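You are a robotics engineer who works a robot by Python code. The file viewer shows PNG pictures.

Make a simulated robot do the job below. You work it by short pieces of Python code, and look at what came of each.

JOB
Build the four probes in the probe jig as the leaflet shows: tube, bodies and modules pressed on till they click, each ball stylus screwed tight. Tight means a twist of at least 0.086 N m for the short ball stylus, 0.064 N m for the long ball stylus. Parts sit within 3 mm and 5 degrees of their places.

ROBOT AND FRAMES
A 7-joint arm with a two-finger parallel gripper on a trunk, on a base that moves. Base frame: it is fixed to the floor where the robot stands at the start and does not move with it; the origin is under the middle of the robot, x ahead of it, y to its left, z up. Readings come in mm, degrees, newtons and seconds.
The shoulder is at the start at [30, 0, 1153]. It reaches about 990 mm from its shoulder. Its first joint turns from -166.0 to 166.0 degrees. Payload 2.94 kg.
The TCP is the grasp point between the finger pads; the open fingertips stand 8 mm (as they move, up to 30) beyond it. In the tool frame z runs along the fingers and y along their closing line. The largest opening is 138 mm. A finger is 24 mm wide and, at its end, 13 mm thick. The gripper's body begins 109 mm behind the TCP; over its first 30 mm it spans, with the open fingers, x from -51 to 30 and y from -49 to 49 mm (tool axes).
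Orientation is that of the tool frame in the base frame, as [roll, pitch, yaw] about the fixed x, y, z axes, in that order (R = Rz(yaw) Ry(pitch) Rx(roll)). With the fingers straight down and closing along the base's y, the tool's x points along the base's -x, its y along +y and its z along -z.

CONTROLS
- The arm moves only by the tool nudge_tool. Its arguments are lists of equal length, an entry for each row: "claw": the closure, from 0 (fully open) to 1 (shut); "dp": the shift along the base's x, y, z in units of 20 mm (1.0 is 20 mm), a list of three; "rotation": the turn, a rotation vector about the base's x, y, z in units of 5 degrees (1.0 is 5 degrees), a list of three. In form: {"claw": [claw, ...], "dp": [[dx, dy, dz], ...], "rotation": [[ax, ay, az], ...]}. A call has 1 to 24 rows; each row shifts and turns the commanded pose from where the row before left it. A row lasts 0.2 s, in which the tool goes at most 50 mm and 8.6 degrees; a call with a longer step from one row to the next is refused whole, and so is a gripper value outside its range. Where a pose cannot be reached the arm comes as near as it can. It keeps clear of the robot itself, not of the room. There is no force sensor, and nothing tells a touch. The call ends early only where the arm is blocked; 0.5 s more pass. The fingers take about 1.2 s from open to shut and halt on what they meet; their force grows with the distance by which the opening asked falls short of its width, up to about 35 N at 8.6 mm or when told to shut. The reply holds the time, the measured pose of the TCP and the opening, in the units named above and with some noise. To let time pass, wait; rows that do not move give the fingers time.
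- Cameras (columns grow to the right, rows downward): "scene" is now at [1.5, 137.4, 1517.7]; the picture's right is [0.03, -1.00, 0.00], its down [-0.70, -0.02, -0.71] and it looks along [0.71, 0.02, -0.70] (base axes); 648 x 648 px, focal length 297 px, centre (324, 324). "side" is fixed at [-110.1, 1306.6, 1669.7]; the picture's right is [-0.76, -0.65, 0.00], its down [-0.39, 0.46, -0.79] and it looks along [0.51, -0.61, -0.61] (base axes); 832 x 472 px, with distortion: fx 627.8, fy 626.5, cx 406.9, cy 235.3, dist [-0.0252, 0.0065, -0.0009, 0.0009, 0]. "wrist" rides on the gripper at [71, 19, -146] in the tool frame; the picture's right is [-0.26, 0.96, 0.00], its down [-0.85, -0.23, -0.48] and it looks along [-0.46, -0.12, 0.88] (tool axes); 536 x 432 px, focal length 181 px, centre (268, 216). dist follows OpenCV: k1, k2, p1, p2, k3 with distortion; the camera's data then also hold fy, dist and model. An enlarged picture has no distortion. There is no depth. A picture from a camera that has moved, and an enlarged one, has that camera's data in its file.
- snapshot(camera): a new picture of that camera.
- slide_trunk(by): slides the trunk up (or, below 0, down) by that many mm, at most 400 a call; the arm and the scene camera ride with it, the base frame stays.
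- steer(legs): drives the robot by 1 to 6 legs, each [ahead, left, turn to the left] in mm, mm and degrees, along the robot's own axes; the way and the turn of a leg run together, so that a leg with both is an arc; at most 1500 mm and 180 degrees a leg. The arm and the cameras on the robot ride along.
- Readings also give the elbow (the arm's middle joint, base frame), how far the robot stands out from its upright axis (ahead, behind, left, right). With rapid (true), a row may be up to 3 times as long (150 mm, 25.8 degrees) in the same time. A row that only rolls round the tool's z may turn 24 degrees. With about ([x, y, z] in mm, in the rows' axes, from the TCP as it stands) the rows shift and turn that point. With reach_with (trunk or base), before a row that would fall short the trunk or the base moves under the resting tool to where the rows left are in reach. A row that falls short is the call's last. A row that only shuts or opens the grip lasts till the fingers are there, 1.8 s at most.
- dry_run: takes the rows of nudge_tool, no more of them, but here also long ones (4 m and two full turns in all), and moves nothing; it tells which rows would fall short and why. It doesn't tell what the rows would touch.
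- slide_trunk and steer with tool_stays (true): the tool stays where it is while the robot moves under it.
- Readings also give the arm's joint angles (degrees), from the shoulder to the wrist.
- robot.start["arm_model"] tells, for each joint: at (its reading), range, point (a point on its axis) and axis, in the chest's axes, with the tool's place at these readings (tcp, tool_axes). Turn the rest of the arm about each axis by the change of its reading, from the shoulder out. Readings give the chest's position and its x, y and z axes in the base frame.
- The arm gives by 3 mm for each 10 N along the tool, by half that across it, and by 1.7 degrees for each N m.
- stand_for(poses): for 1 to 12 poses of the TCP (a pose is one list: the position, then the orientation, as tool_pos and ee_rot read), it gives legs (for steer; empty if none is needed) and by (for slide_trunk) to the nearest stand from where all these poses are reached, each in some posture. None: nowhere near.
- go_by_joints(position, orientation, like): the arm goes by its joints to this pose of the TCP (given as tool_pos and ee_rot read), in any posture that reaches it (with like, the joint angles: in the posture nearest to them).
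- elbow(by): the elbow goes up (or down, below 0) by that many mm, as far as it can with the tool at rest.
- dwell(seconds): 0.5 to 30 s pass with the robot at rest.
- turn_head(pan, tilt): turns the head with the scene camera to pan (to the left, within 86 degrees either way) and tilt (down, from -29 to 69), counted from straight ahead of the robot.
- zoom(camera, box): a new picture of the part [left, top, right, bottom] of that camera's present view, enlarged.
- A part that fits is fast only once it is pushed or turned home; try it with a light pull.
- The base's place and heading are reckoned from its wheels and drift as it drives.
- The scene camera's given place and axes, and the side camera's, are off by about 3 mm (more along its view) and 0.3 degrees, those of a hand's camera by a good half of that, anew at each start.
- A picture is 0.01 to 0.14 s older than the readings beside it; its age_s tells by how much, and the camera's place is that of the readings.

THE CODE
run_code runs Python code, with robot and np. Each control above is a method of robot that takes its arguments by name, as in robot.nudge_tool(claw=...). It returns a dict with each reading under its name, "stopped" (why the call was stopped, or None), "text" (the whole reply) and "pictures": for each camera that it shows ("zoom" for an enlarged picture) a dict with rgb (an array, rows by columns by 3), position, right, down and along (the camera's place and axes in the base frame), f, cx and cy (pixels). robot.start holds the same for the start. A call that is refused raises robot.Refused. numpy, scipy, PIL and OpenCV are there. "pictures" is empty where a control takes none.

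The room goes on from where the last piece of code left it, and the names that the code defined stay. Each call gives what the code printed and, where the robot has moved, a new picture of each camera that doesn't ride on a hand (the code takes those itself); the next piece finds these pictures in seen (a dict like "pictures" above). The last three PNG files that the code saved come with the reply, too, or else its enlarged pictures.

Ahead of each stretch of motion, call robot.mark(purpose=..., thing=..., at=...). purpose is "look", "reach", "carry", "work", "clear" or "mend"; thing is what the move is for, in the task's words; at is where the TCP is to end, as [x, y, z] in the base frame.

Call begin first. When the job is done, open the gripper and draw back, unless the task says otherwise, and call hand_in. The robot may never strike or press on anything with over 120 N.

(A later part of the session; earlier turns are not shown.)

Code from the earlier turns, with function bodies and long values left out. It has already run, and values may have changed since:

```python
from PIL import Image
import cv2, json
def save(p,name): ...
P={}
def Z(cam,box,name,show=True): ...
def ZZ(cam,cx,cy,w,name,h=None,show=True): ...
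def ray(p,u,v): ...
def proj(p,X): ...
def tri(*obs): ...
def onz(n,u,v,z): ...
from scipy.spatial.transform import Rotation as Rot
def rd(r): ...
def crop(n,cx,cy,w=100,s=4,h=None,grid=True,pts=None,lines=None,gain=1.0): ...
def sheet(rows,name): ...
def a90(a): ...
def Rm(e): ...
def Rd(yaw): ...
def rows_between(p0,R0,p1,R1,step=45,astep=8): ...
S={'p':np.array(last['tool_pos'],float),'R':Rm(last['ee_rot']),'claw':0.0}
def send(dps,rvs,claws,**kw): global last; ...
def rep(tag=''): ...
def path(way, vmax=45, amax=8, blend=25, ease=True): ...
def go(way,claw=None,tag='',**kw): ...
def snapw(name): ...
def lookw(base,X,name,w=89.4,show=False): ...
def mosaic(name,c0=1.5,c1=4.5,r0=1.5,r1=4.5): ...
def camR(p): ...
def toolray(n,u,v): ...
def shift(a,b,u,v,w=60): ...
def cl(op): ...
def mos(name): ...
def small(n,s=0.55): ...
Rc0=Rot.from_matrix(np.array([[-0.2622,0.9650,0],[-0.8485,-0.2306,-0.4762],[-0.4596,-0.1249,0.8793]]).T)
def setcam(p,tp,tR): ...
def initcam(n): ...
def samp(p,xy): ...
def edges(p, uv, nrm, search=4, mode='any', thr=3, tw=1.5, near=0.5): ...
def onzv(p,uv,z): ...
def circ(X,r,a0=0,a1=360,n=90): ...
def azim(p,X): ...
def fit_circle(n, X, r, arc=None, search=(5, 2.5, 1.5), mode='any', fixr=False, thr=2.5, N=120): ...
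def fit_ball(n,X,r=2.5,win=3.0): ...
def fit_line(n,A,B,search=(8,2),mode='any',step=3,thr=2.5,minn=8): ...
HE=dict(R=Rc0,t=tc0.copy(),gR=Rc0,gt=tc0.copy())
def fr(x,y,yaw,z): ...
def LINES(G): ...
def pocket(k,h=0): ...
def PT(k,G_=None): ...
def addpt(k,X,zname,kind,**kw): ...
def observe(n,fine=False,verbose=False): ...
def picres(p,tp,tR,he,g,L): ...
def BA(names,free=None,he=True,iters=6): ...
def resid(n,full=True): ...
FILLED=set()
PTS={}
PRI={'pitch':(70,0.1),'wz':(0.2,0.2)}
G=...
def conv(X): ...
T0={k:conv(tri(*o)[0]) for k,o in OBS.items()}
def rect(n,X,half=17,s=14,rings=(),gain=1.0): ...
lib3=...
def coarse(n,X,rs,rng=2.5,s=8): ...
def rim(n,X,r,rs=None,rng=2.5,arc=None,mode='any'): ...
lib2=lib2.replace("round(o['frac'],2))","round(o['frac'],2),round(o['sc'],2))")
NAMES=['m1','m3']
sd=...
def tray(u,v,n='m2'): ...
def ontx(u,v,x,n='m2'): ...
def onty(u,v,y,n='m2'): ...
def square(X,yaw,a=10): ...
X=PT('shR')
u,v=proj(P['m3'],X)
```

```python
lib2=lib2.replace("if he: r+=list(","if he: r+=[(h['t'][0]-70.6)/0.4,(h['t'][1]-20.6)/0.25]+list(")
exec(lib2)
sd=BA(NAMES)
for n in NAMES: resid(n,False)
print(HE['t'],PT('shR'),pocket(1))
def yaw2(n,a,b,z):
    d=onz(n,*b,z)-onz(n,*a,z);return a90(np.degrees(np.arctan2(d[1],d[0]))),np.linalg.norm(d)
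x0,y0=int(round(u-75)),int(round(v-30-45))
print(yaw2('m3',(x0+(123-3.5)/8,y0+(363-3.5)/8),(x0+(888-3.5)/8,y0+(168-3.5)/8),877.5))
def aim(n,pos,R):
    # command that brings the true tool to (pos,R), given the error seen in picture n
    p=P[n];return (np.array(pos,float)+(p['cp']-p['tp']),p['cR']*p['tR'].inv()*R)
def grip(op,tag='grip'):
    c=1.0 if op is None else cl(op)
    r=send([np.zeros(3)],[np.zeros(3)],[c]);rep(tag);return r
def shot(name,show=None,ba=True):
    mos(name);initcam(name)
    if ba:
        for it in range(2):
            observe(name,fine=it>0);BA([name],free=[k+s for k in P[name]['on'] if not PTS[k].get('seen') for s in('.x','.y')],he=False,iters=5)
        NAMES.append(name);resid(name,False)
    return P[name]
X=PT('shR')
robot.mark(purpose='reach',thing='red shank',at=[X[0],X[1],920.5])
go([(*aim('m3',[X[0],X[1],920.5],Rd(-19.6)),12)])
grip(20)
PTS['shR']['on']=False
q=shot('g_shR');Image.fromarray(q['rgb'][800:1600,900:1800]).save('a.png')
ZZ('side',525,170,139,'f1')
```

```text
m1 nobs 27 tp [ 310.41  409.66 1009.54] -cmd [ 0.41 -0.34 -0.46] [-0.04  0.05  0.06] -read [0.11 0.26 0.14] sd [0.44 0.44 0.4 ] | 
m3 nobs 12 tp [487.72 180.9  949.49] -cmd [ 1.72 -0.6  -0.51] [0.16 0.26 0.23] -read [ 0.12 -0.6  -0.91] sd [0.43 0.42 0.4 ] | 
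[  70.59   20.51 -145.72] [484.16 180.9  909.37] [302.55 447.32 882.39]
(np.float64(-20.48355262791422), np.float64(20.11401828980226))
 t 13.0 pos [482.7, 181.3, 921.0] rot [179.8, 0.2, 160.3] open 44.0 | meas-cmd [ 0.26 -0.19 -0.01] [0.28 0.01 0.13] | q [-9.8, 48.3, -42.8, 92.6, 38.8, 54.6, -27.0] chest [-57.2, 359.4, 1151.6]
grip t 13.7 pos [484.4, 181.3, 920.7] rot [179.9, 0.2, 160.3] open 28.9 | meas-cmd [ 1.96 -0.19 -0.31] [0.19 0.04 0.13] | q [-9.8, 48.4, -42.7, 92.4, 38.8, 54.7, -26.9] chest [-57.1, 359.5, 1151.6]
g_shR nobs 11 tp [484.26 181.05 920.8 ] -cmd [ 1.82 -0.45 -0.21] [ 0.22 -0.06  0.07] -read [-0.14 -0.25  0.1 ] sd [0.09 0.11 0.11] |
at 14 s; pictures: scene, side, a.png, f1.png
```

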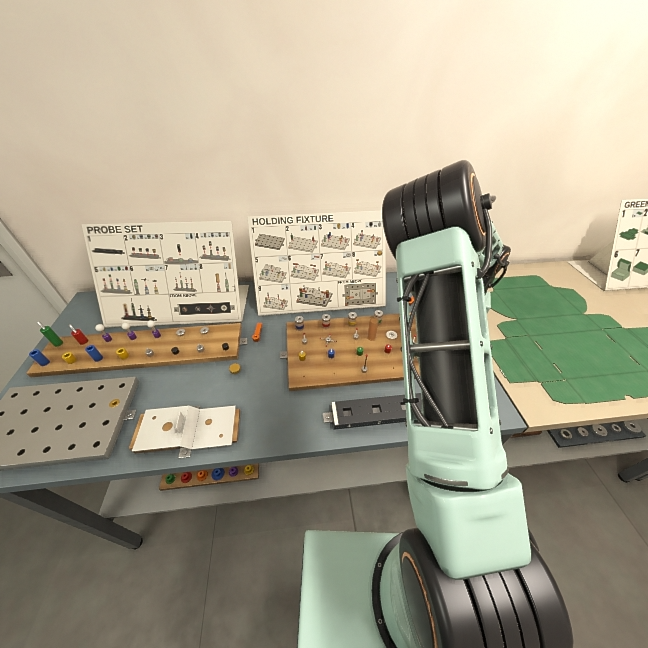

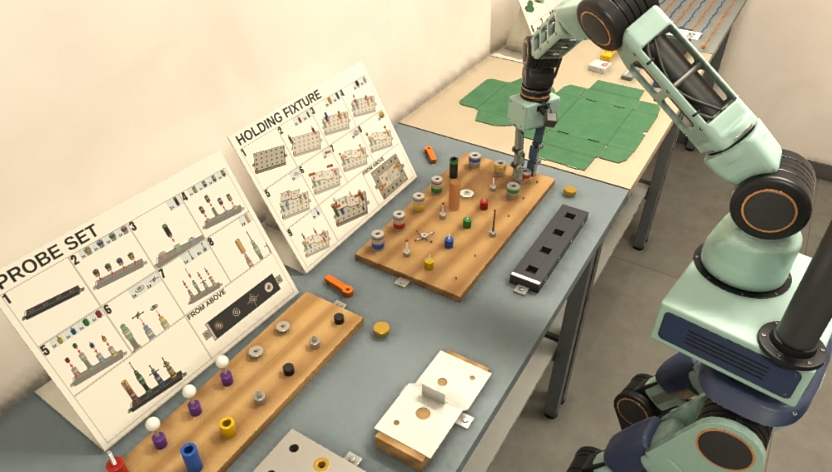

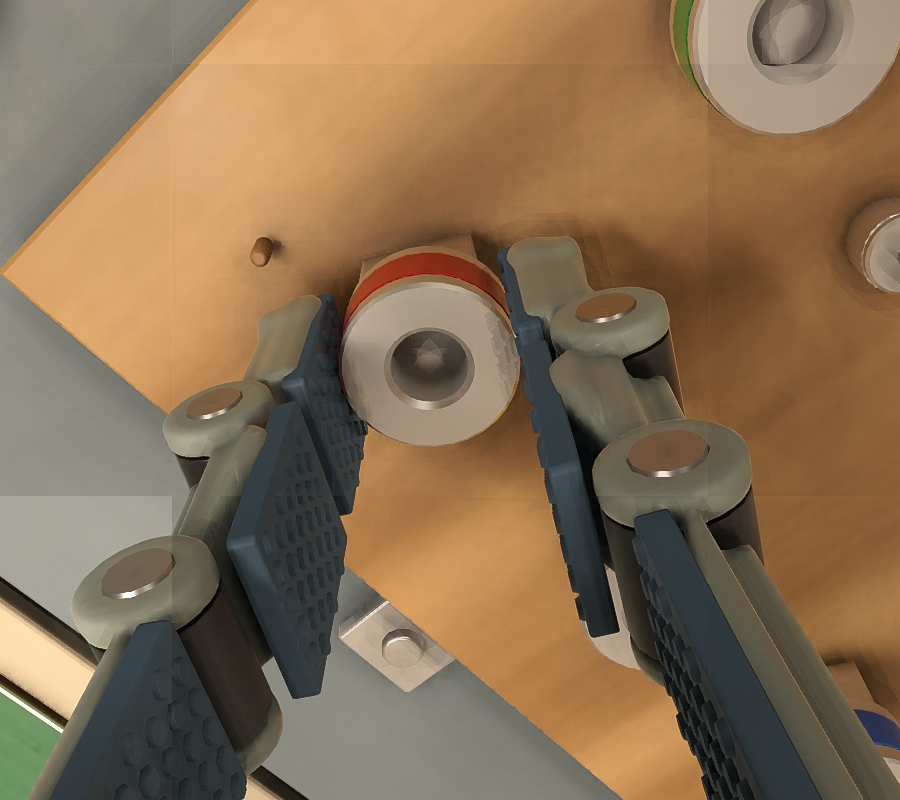

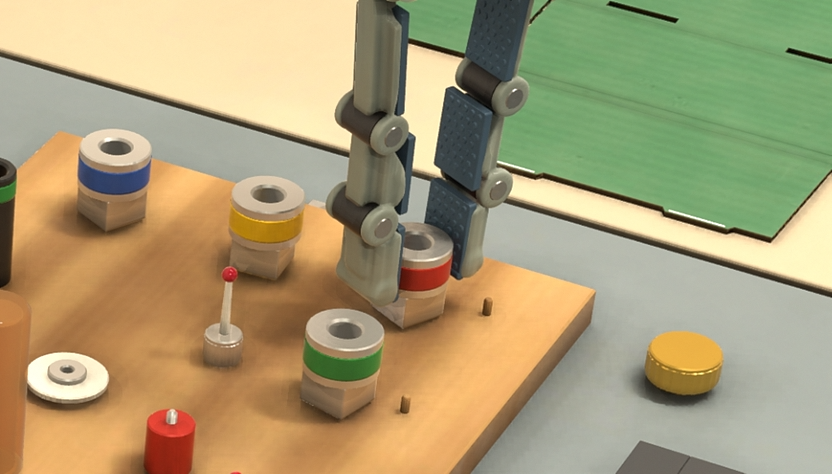

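```python
def tot(n,X): p=P[n];return p['tR'].inv().apply(np.array(X)-p['tp'])
def tow(n,x): p=P[n];return p['tp']+p['tR'].apply(x)
FREE=['m1','m3','g_shR']
def aim0(pos,R):
    # expected command offset, from the pictures taken in free air nearby
    w=np.array([1/(np.linalg.norm((P[n]['tp']-pos)*[1,1,1])+30)**3 for n in FREE]);w/=w.sum()
    e=sum(wi*(P[n]['cp']-P[n]['tp']) for wi,n in zip(w,FREE));er=sum(wi*(P[n]['cR']*P[n]['tR'].inv()).as_rotvec() for wi,n in zip(w,FREE))
    return np.array(pos,float)+e,Rot.from_rotvec(er)*R
o=rim('g_shR',PT('shR'),7.2,[7.2,14]);print(o['X'],o['r'],o['frac'],'in hand',tot('g_shR',o['X']))
H={'top':tot('g_shR',o['X']),'ax':P['g_shR']['tR'].inv().apply([0,0,1.])}
print(yaw2('g_shR',(1262,1062),(1371,1034),877.5))
K=pocket(1)
robot.mark(purpose='carry',thing='red shank to pocket 1',at=[K[0],K[1],913])
go([(S['p']+[0,0,25],None,25),([440,200,965],Rd(-15)),([320,400,955],Rd(7)),(*aim0([K[0],K[1],934],Rd(G['jyaw']+0.7)),25)])
q=shot('h_shR');Image.fromarray(q['rgb'][800:1600,900:1800]).save('a.png')
ZZ('side',525,262,139,'f1');ZZ('scene',348,400,108,'f2')
```

```text
[484.   180.46 909.37] 7.240258441210869 0.9915966386554622 in hand [ 0.1  -0.67 11.43]
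(np.float64(-20.01895822057699), np.float64(20.474700497052446))
 t 16.4 pos [301.9, 447.9, 935.0] rot [179.9, -0.2, -171.5] open 28.9 | meas-cmd [-0.15  0.23  0.55] [ 0.05  0.27 -0.14] | q [-53.5, 21.2, -42.8, 133.1, 26.4, 34.0, -18.3] chest [-57.3, 358.9, 1154.6]
h_shR nobs 16 tp [303.3  447.49 934.26] -cmd [ 1.25 -0.19 -0.19] [ 0.19  0.3  -0.04] -read [ 1.4  -0.41 -0.74] sd [0.07 0.06 0.1 ] |
at 16 s; pictures: scene, side, a.png, f1.png, f2.png
```

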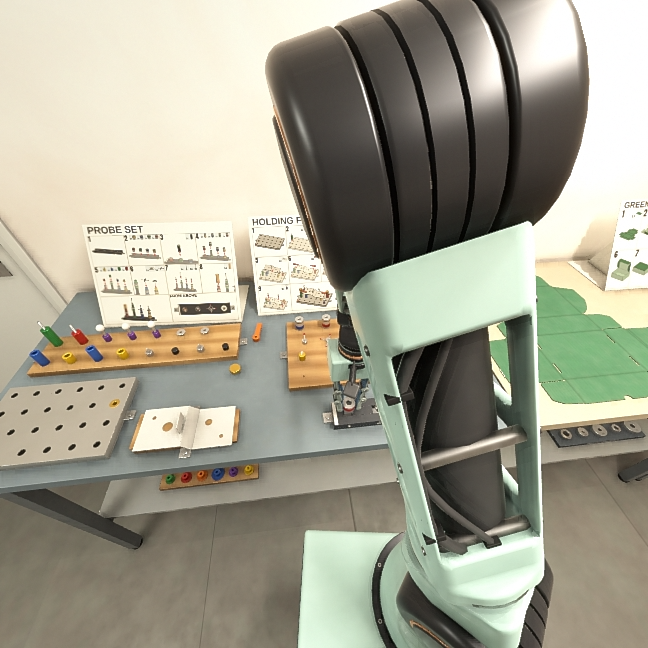

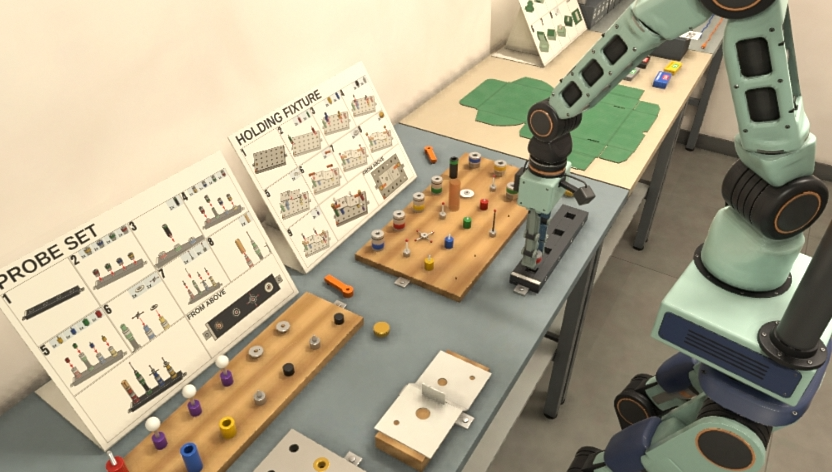

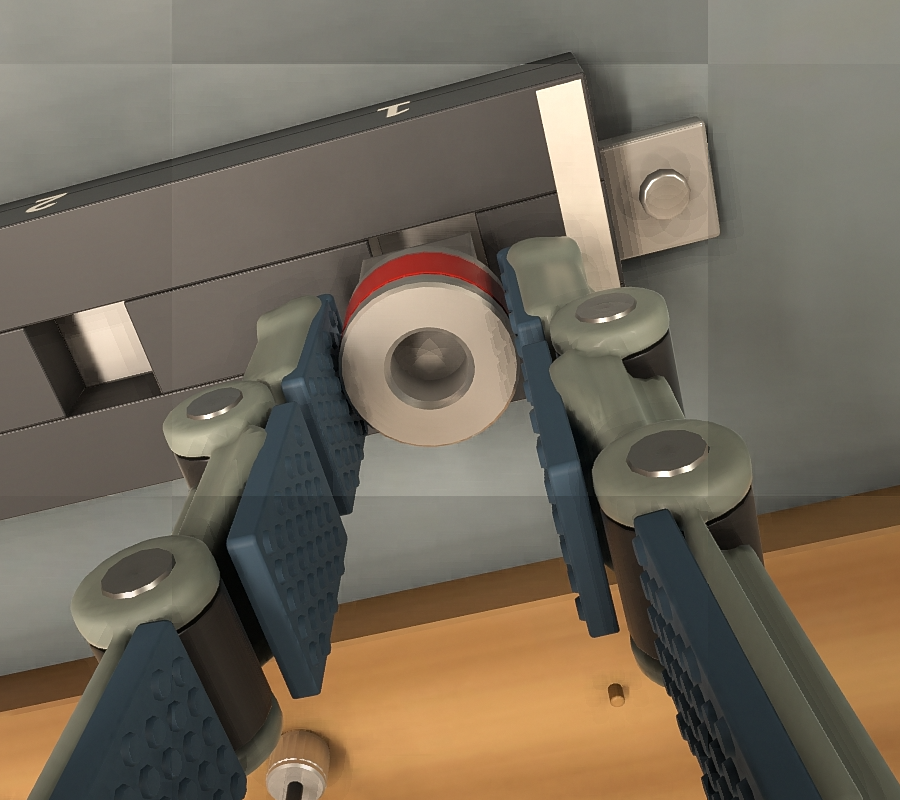

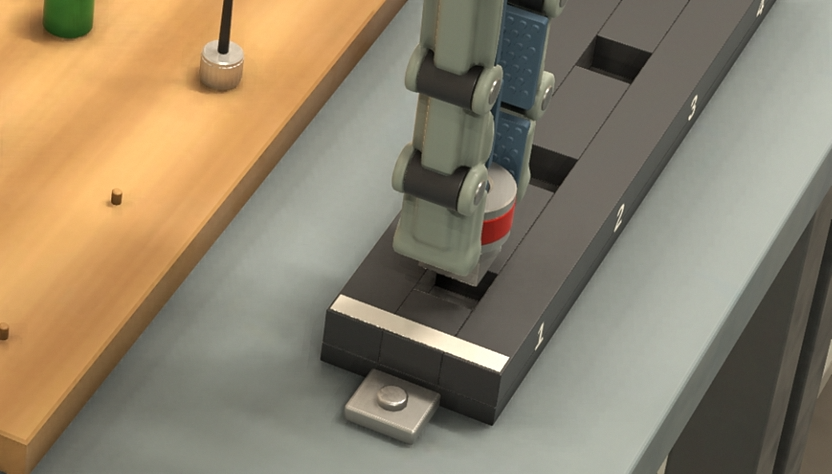

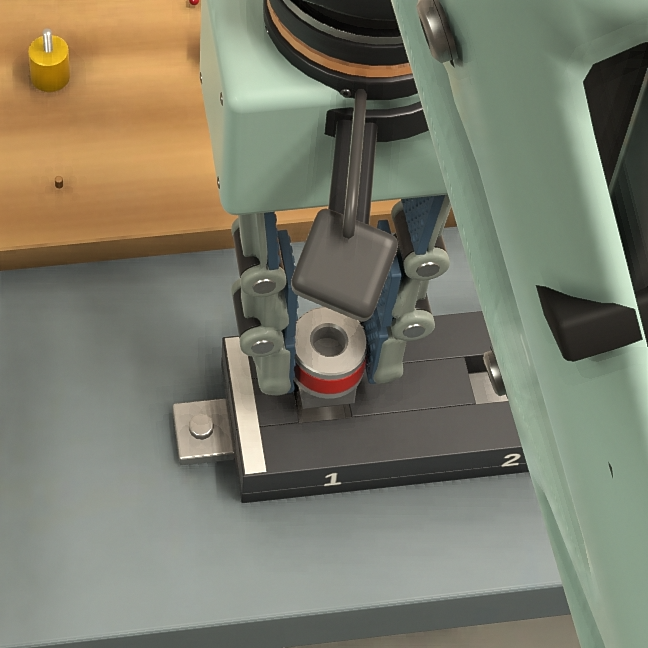

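```python
FREE.append('h_shR')
def full(verbose=False,re=()):
    for n in re: observe(n,fine=True)
    sd=BA(NAMES,iters=4)
    for k in PTS:
        if sum(any(o[1]==k for o in P[n]['ob']) for n in NAMES)>=1: PTS[k]['seen']=True
    if verbose:
        for n in NAMES: resid(n,False)
        print({k:(round(float(v),2),round(float(sd[0][k]),2)) for k,v in G.items() if '.' not in k});print(HE['t'],HE['gt'],(HE['R']*Rc0.inv()).as_rotvec(degrees=True),sd[1])
full();full(True,re=NAMES);resid('h_shR')
def inhand(n,X,r,rs,ztool=None):
    o=rim(n,X,r,rs);print(n,'rim r',round(o['r'],3),round(o['frac'],2),'tool',tot(n,o['X']));return o
X=PT('shR');o=inhand('g_shR',X,7.2,[7.2,14]);H={'top':tot('g_shR',o['X']),'ax':P['g_shR']['tR'].inv().apply([0,0,1.])}
o=inhand('h_shR',tow('h_shR',H['top']),7.2,[7.2,14]);print(H)
n='h_shR';hs=G['z_sh']-G['bz'];B=tow(n,H['top']-H['ax']*hs);print('foot bottom',B,'pocket',pocket(1),hs)
u,v=proj(P[n],B)
def footlines(n,yaw,a=10,h0=2):
    top=tow(n,H['top']);ax=P[n]['tR'].apply(H['ax'])
    s0=square(top-ax*(hs-h0),yaw,a);s1=square(top-ax*(hs-16),yaw,a)
    return [proj(P[n],s0)]+[proj(P[n],np.array([s0[i],s1[i]])) for i in (0,1)]
sheet([[crop(n,u,v-45,170,8,h=90,gain=1.8)],[crop(n,u,v-45,170,8,h=90,gain=1.8,lines=footlines(n,G['jyaw'])+[proj(P[n],square(pocket(1),G['jyaw'],G['js']))])]],'sh.png')
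```

```text
m1 nobs 27 tp [ 310.1   409.67 1009.6 ] -cmd [ 0.1  -0.33 -0.4 ] [-0.09  0.08  0.06] -read [-0.2   0.27  0.2 ] sd [0.33 0.33 0.31] | 
m3 nobs 12 tp [487.7  181.37 949.41] -cmd [ 1.7  -0.13 -0.59] [0.11 0.28 0.23] -read [ 0.1  -0.13 -0.99] sd [0.33 0.32 0.3 ] | 
g_shR nobs 11 tp [484.24 181.41 920.64] -cmd [ 1.8  -0.08 -0.36] [ 0.21 -0.04  0.05] -read [-0.16  0.11 -0.06] sd [0.33 0.32 0.3 ] | 
h_shR nobs 16 tp [303.01 447.54 934.29] -cmd [ 0.96 -0.13 -0.16] [ 0.12  0.3  -0.04] -read [ 1.11 -0.36 -0.71] sd [0.35 0.35 0.3 ] | 
{'bx': (435.2, 0.57), 'by': (117.77, 0.55), 'byaw': (8.05, 0.09), 'bz': (875.17, 1.2), 'bL': (481.36, 0.69), 'bW': (240.76, 0.6), 'jx': (317.07, 0.49), 'jy': (343.82, 0.4), 'jyaw': (8.11, 0.09), 'jz': (882.14, 1.18), 'jW': (59.46, 0.13), 'jL': (280.05, 0.41), 'js': (10.29, 0.04), 'jc': (10.5, 0.05), 'pitch': (70.05, 0.08), 'w1': (131.39, 0.18), 'w2': (139.48, 0.18), 'wz': (0.21, 0.2), 'z_sh': (909.18, 1.19), 'z_bo': (913.42, 1.42), 'z_st': (913.95, 1.19), 'z_stL': (940.27, 3.81), 'z_sb': (881.06, 2.94), 'z_disc': (884.02, 1.2), 'z_tube': (925.92, 1.39)}
[  70.63   20.51 -145.54] [  70.72   19.08 -145.47] [-0.01  0.11 -0.13] [0.37 0.24 1.17 0.08 0.09 0.11 0.29 0.29 0.29 0.09 0.09 0.09]
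h_shR nobs 16 tp [303.01 447.54 934.29] -cmd [ 0.96 -0.13 -0.16] [ 0.12  0.3  -0.04] -read [ 1.11 -0.36 -0.71] sd [0.35 0.35 0.3 ] | bF(-0.3,-0.3) bR(0.4,0.2) bLf(-0.3,0.1) jF(-0.0,-0.4) jB(0.6,0.9) jR(-0.3,-0.8) sF(0.1,0.0) sB(-0.1,-0.1) w2(0.0,0.1) pa1(-0.4,-1.3) pa2(-0.3,0.0) pb2(0.7,-0.4) pa3(0.1,0.2) pb3(0.3,-0.3) pa4(0.1,0.4) pb4(0.3,-0.5)
g_shR rim r 7.232 0.99 tool [ 0.13 -0.28 11.46]
h_shR rim r 7.215 1.0 tool [ 0.15 -0.27 11.46]
{'top': array([ 0.13, -0.28, 11.46]), 'ax': array([-0.,  0., -1.])}
foot bottom [302.58 447.24 888.82] pocket [302.24 447.84 882.14] 34.00777812087631
at 16 s; pictures: sh.png
```

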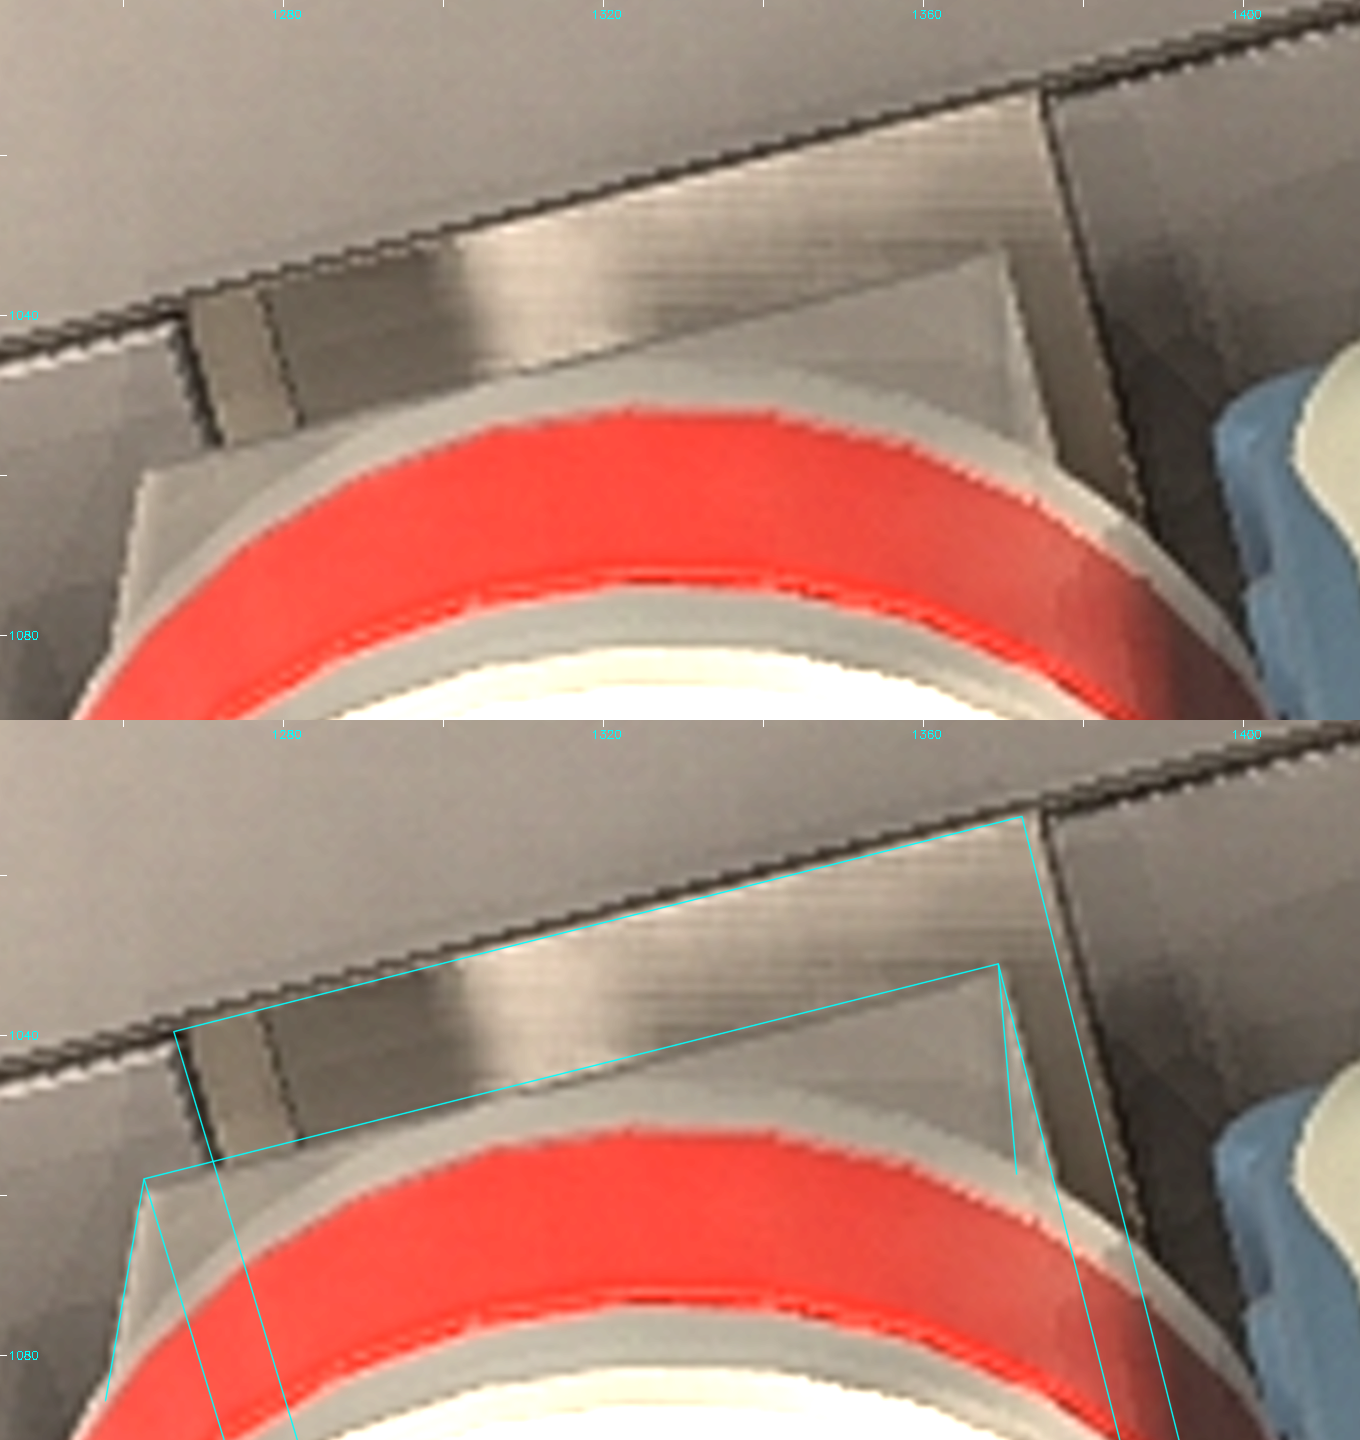

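```python
lib2=lib2.replace("if k[0]=='p' and (not fine or int(k[2]) in p.get('filled',FILLED)): continue","if k[0]=='p': continue")
exec(lib2)
PRI.update({'pitch':(70,0.01),'bL':(480,0.25),'bW':(240,0.25),'w1':(131,0.1),'w2':(139,0.1),'jL':(279.6,0.3)})
full(re=NAMES);full(True,re=NAMES)
rows=[]
for n in ['h_shR','m1']:
    rows.append([rect(n,pocket(k),13,13,gain=1.5) for k in (1,2,3,4)])
    for k,im in zip((1,2,3,4),rows[-1]):
        c=(im.shape[0]-1)/2;q=square(np.zeros(3),G['jyaw'],10.3)
        for a in q[:4]: cv2.circle(im,(int((c-a[1]*13)*16),int((c-a[0]*13)*16)),24,(0,255,255),-1,cv2.LINE_AA,4)
        for a,b in zip(q[:-1],q[1:]):
            for t in (.2,.4,.6,.8):
                m=a+t*(b-a);cv2.circle(im,(int((c-m[1]*13)*16),int((c-m[0]*13)*16)),16,(0,255,255),-1,cv2.LINE_AA,4)
sheet(rows,'sh.png')
X=PT('shR');o=inhand('g_shR',X,7.2,[7.2,14]);H={'top':tot('g_shR',o['X']),'ax':P['g_shR']['tR'].inv().apply([0,0,1.])}
n='h_shR';hs=G['z_sh']-G['bz'];B=tow(n,H['top']-H['ax']*hs);print('foot bottom',B,'pocket',pocket(1),hs)
```

```text
m1 nobs 19 tp [ 310.27  409.49 1009.46] -cmd [ 0.27 -0.51 -0.54] [-0.11  0.06  0.06] -read [-0.03  0.09  0.06] sd [0.31 0.32 0.32] | 
m3 nobs 12 tp [487.53 181.59 949.41] -cmd [ 1.53  0.09 -0.59] [0.13 0.28 0.24] -read [-0.07  0.09 -0.99] sd [0.32 0.3  0.3 ] | 
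g_shR nobs 11 tp [484.07 181.63 920.73] -cmd [ 1.63  0.13 -0.27] [ 0.23 -0.04  0.06] -read [-0.33  0.33  0.03] sd [0.32 0.3  0.29] | 
h_shR nobs 9 tp [303.19 447.31 934.33] -cmd [ 1.14 -0.37 -0.12] [ 0.12  0.29 -0.04] -read [ 1.29 -0.59 -0.67] sd [0.33 0.33 0.31] | 
{'bx': (434.86, 0.54), 'by': (118.26, 0.49), 'byaw': (8.07, 0.09), 'bz': (875.68, 1.17), 'bL': (480.06, 0.21), 'bW': (240.0, 0.21), 'jx': (316.93, 0.48), 'jy': (343.84, 0.4), 'jyaw': (8.12, 0.09), 'jz': (882.54, 1.17), 'jW': (59.32, 0.12), 'jL': (279.69, 0.26), 'js': (10.27, 0.03), 'jc': (10.5, 5.0), 'pitch': (70.0, 0.01), 'w1': (130.98, 0.08), 'w2': (139.04, 0.08), 'wz': (0.21, 0.2), 'z_sh': (909.54, 1.18), 'z_bo': (913.78, 1.42), 'z_st': (914.31, 1.18), 'z_stL': (940.21, 3.81), 'z_sb': (880.81, 2.93), 'z_disc': (884.44, 1.19), 'z_tube': (926.24, 1.38)}
[  70.71   20.47 -145.42] [  70.7    19.09 -145.47] [ 0.01  0.13 -0.14] [0.37 0.24 1.17 0.08 0.09 0.11 0.29 0.29 0.29 0.09 0.09 0.09]
g_shR rim r 7.213 0.99 tool [ 0.44 -0.31 11.19]
foot bottom [302.48 446.93 889.28] pocket [302.1  447.78 882.54] 33.859861444991225
at 16 s; pictures: sh.png
```

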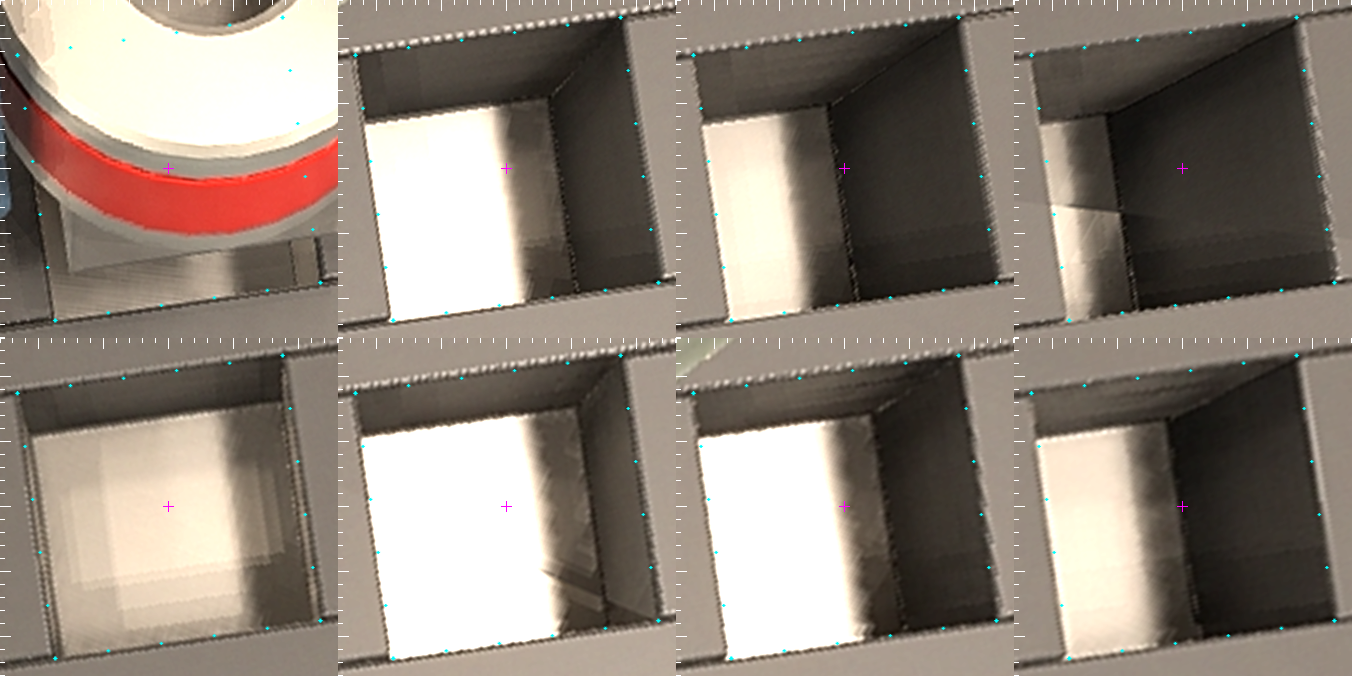

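```python
def pose_for(n,hp,target,dyaw=0):
    p=P[n];a=p['tR'].apply(H['ax']);R=Rot.from_rotvec([0,0,dyaw],degrees=True)*Rot.from_rotvec(np.cross(a,[0,0,1]))*p['tR']
    return np.array(target)-R.apply(hp),R
foot=H['top']-H['ax']*hs
K=pocket(1)
a=aim(n,*pose_for(n,foot,K+[0,0,3]));b=aim(n,*pose_for(n,foot,K+[0,0,-14.5]))
robot.mark(purpose='carry',thing='red shank into pocket 1',at=b[0].round(1).tolist())
go([(*a,4),(*b,6)])
FILLED.add(1)
q=shot('s_shR');Image.fromarray(q['rgb'][800:1600,900:1800]).save('a.png')
o=inhand('s_shR',tow('s_shR',H['top']),7.2,[7.2,14]);print(o['X'],pocket(1))
ZZ('side',525,262,139,'f1');ZZ('scene',348,400,108,'f2')
```

```text
t 17.6 pos [301.7, 447.3, 914.9] rot [179.9, 0.4, -171.5] open 28.9 | meas-cmd [ 0.4  -1.18  1.69] [ 0.07  0.14 -0.14] | q [-50.2, 23.8, -38.9, 134.1, 30.5, 30.1, -21.8] chest [-57.3, 359.0, 1154.6]
s_shR nobs 8 tp [302.29 447.83 913.36] -cmd [ 0.99 -0.64  0.15] [ 0.03  0.18 -0.06] -read [ 0.59  0.53 -1.54] sd [0.06 0.08 0.14] | 
s_shR rim r 7.211 1.0 tool [ 0.44 -0.3  11.19]
[301.97 447.49 902.17] [302.1  447.78 882.54]
at 18 s; pictures: scene, side, a.png, f1.png, f2.png
```

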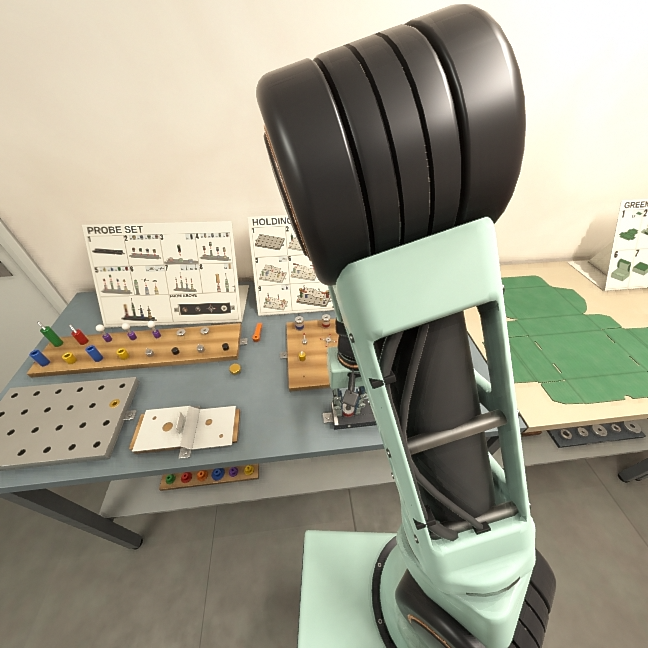

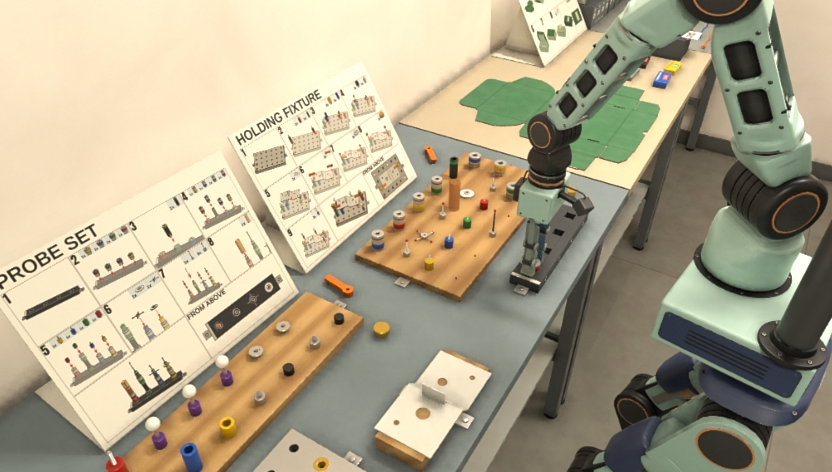

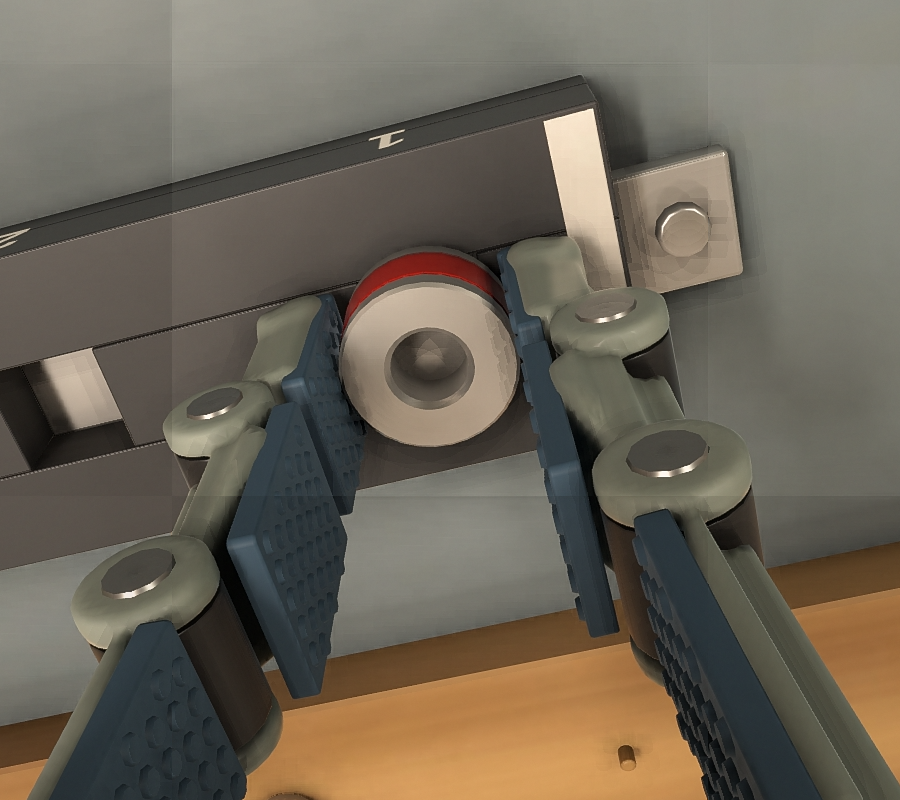

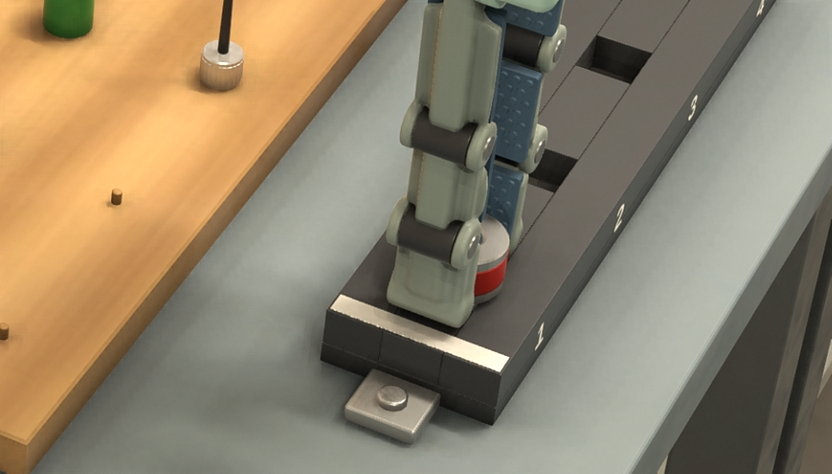

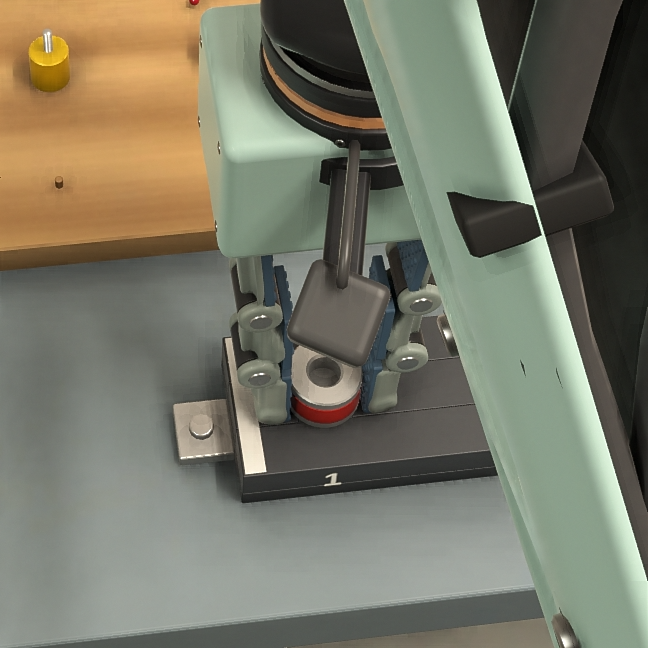

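```python
def seat(k,X,zname,**kw):
    addpt(k,X,zname,'circ',**kw)
def win(n,name='a.png',box=(900,800,1800,1600)): Image.fromarray(P[n]['rgb'][box[1]:box[3],box[0]:box[2]]).save(name)
def release(op,thing):
    robot.mark(purpose='clear',thing=thing,at=(S['p']+[0,0,30]).round(1).tolist());grip(op,'release')
def reach(thing,X,z,yaw,zsafe,up=28,claw=None,via=(),down=30):
    a=aim0([X[0],X[1],z],Rd(yaw))
    robot.mark(purpose='reach',thing=thing,at=[round(float(X[0]),1),round(float(X[1]),1),round(float(z),1)])
    p0=S['p'].copy();s=p0+[0,0,up];e=a[0]+[0,0,down];d=e-s;d[2]=0;L=np.linalg.norm(d);d/=L
    w=[(s,None,22)]
    R0=S['R'];Rf=lambda f:Rot.from_rotvec(f*(a[1]*R0.inv()).as_rotvec())*R0
    if via: w+=[(np.array(v,float),Rf((i+1)/(len(via)+1))) for i,v in enumerate(via)]
    else:
        m1=s+d*min(30,L/3);m1[2]=max(zsafe,s[2]);m2=e-d*min(30,L/3);m2[2]=max(zsafe,e[2])
        w+=[(m1,Rf(0.15)),(m2,Rf(0.9))]
    w+=[(e,a[1],28),(a[0],a[1],14)]
    dps,rvs=path(w);c=[S['claw']]*len(dps)
    if claw is not None:
        k=int(np.searchsorted(np.cumsum(np.array(dps)[:,2].clip(0)),up-0.5))+1
        c=[S['claw']]*k+[claw]*(len(dps)-k)
    send(dps,rvs,c);rep('reach')
release(44,'red shank')
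seat('j_shR',o['X'],'z_jsh',r=7.2,rs=[7.2,14])
reach('green shank',PT('shG'),920.7,-6.5,965)
grip(20)
PTS['shG']['on']=False
q=shot('g_shG');win('g_shG');FREE.append('g_shG')
o=inhand('g_shG',PT('shG'),7.2,[7.2,14]);print(o['X'],PT('shG'))
Image.fromarray(small('g_shG')).save('b.png')
```

```text
release t 18.4 pos [301.7, 447.3, 914.8] rot [179.9, 0.4, -171.5] open 44.1 | meas-cmd [ 0.4  -1.18  1.59] [ 0.07  0.14 -0.14] | q [-50.2, 23.9, -38.9, 134.1, 30.5, 30.1, -21.9] chest [-57.3, 358.9, 1154.6]
reach t 21.1 pos [469.2, 250.5, 920.0] rot [180.0, 0.0, 173.4] open 44.1 | meas-cmd [-0.14 -1.74 -1.11] [0.17 0.11 0.03] | q [-17.0, 43.5, -40.0, 99.8, 35.3, 50.1, -32.3] chest [-56.8, 358.8, 1152.4]
grip t 21.8 pos [469.2, 250.6, 920.0] rot [180.0, 0.0, 173.4] open 28.8 | meas-cmd [-0.14 -1.64 -1.11] [0.17 0.11 0.03] | q [-17.0, 43.4, -40.0, 99.8, 35.3, 50.1, -32.3] chest [-56.7, 358.9, 1152.4]
g_shG nobs 13 tp [470.19 251.7  920.25] -cmd [ 0.85 -0.54 -0.86] [0.18 0.11 0.05] -read [0.99 1.1  0.25] sd [0.05 0.05 0.05] | 
g_shG rim r 7.208 0.99 tool [-0.59 -0.29 10.71]
[470.74 251.35 909.54] [470.88 252.32 909.54]
at 22 s; pictures: scene, side, a.png, b.png
```

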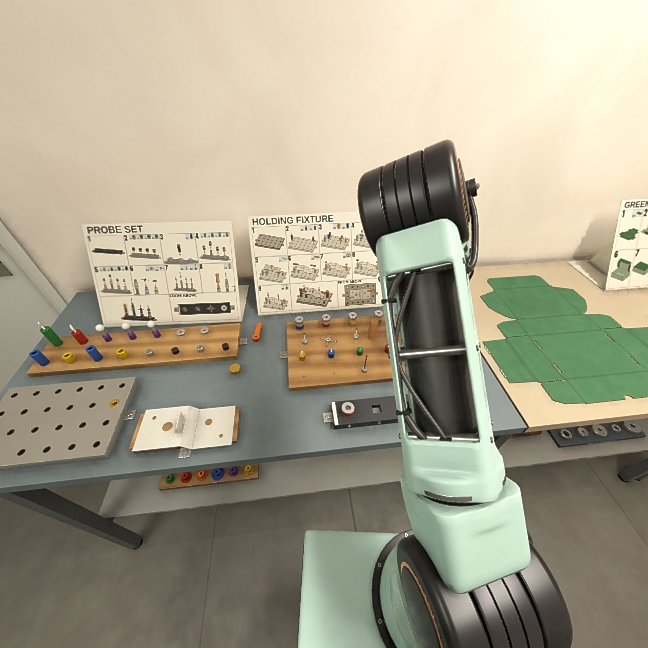

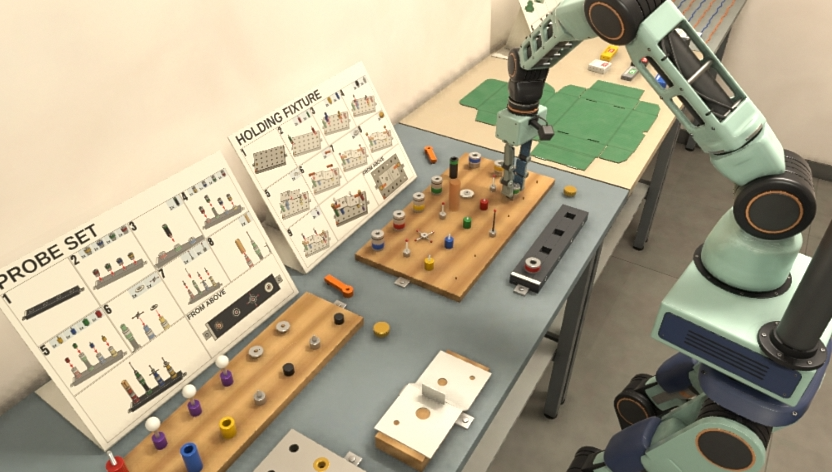

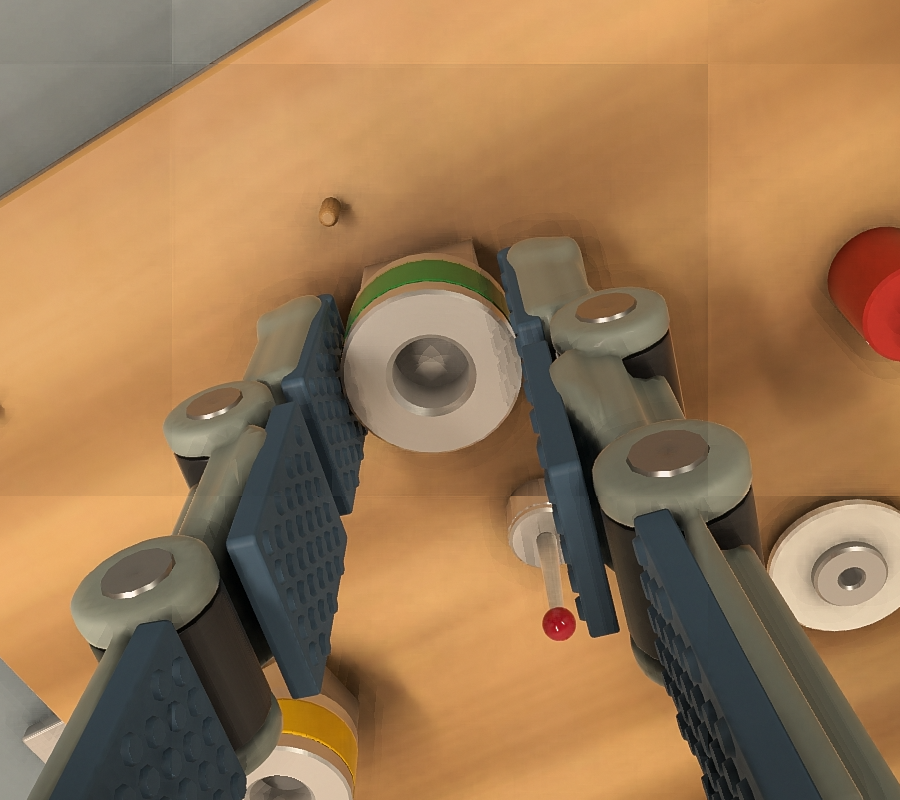

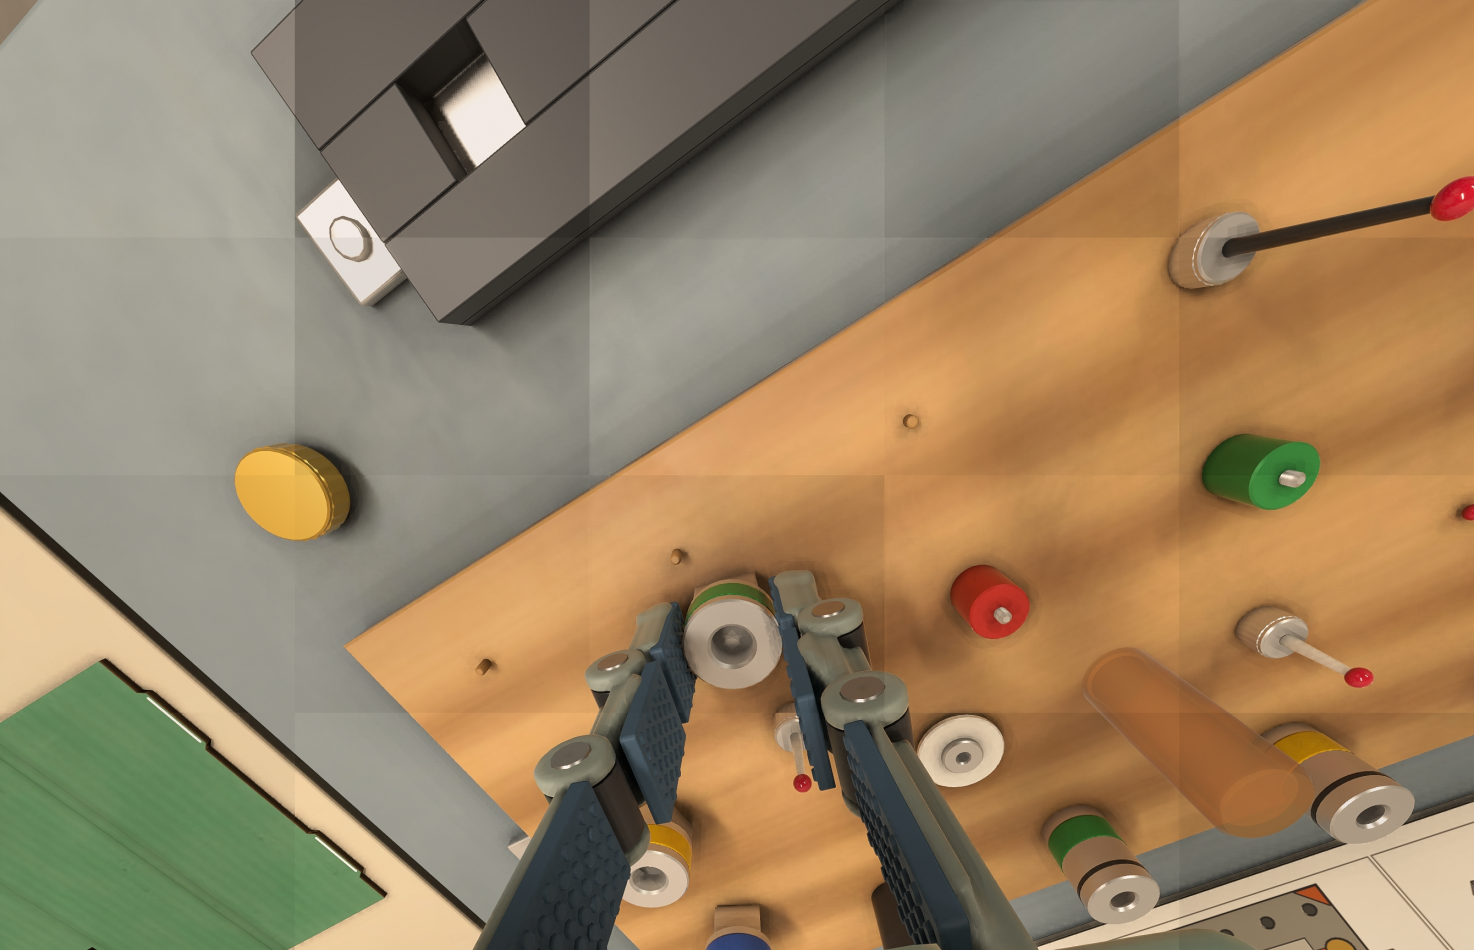

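```python
def hold(n,X,r,rs):
    o=inhand(n,X,r,rs);H.clear();H.update(top=tot(n,o['X']),ax=P[n]['tR'].inv().apply([0,0,1.]),r=r,rs=rs,g=n);return o
def carry(thing,hp,target,yaw,zsafe,up=25,via=(),down=18,upv=20):
    R=Rd(yaw);a0=R.apply(H['ax']);R=Rot.from_rotvec(np.cross(a0,[0,0,1]))*R
    a=aim0(np.array(target)-R.apply(hp),R)
    robot.mark(purpose='carry',thing=thing,at=a[0].round(1).tolist())
    s=S['p']+[0,0,up];e=a[0]+[0,0,down];d=e-s;d[2]=0;L=np.linalg.norm(d);d/=L
    w=[(s,None,upv)];R0=S['R'];Rf=lambda f:Rot.from_rotvec(f*(a[1]*R0.inv()).as_rotvec())*R0
    if via: w+=[(np.array(v,float),Rf((i+1)/(len(via)+1))) for i,v in enumerate(via)]
    else:
        m1=s+d*min(25,L/3);m1[2]=max(zsafe,s[2]);m2=e-d*min(25,L/3);m2[2]=max(zsafe,e[2])
        w+=[(m1,Rf(0.15)),(m2,Rf(0.9))]
    w+=[(e,a[1],28),(a[0],a[1],12)]
    go(w,tag='carry')
def footyaw(n):
    top=tow(n,H['top']);ax=P[n]['tR'].apply(H['ax']);c=top-ax*(hs-2.5)
    s=square(c,G['jyaw']);o=fit_line(n,s[0]+0.04*(s[1]-s[0]),s[1]-0.04*(s[1]-s[0]),(4,1.5),step=0.3,thr=1.5)
    y=yaw2(n,*o['uv'],c[2])[0];print('foot yaw',round(y,2),'jig',round(G['jyaw'],2),o['frac'],o['off']);return y
def footpic(n,k,yaw):
    u,v=proj(P[n],tow(n,H['top']-H['ax']*hs))
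    sheet([[crop(n,u,v-45,170,6,h=90,gain=1.8)],[crop(n,u,v-45,170,6,h=90,gain=1.8,lines=footlines(n,yaw,h0=2.5)+[proj(P[n],square(pocket(k),G['jyaw'],G['js']))])]],'sh.png')
full(re=['g_shG'])
hold('g_shG',PT('shG'),7.2,[7.2,14]);hs=G['z_sh']-G['bz'];foot=H['top']-H['ax']*hs
carry('green shank to pocket 2',foot,pocket(2,5),G['jyaw']-0.3,955)
n='h_shG';shot(n);FREE.append(n);full(re=[n]);resid(n)
hold('g_shG',PT('shG'),7.2,[7.2,14]);inhand(n,tow(n,H['top']),7.2,[7.2,14]);foot=H['top']-H['ax']*hs
print('foot',tow(n,foot),'pocket',pocket(2));fy=footyaw(n);footpic(n,2,fy);print(PT('shB'),PT('shY'),PT('j_shR'),pocket(1))
```

```text
g_shG rim r 7.206 0.99 tool [-0.7  -0.27 10.84]
carry t 23.9 pos [310.5, 378.7, 931.3] rot [-180.0, -0.1, -172.1] open 28.8 | meas-cmd [-0.06 -0.36 -1.08] [-0.    0.29  0.07] | q [-42.9, 21.4, -43.8, 133.6, 26.9, 33.6, -29.8] chest [-56.5, 358.9, 1152.5]
h_shG nobs 11 tp [311.54 378.3  932.06] -cmd [ 0.98 -0.77 -0.32] [-0.11  0.25  0.14] -read [ 1.04 -0.4   0.76] sd [0.05 0.09 0.12] | 
h_shG nobs 11 tp [311.39 378.36 931.95] -cmd [ 0.83 -0.7  -0.43] [-0.09  0.26  0.13] -read [ 0.89 -0.34  0.65] sd [0.22 0.25 0.24] | bF(-0.4,-0.4) bR(0.2,0.3) bLf(0.0,0.0) jF(0.2,-0.7) jB(0.7,0.2) jR(-0.6,-0.9) sF(0.0,-0.2) sB(-0.2,0.5) w1(0.1,-0.0) w2(-0.1,-0.0) j_shR(0.0,0.0)
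g_shG rim r 7.207 0.99 tool [-0.68 -0.39 10.75]
h_shG rim r 7.201 1.0 tool [-0.65 -0.39 10.75]
foot [312.07 377.97 887.31] pocket [311.81 378.17 882.45]
foot yaw 7.92 jig 8.1 1.0 [-0.57 -0.82]
[617.34 194.79 909.52] [546.59 187.95 909.52] [301.68 446.95 902.11] [301.95 447.48 882.45]
at 24 s; pictures: scene, side, sh.png
```

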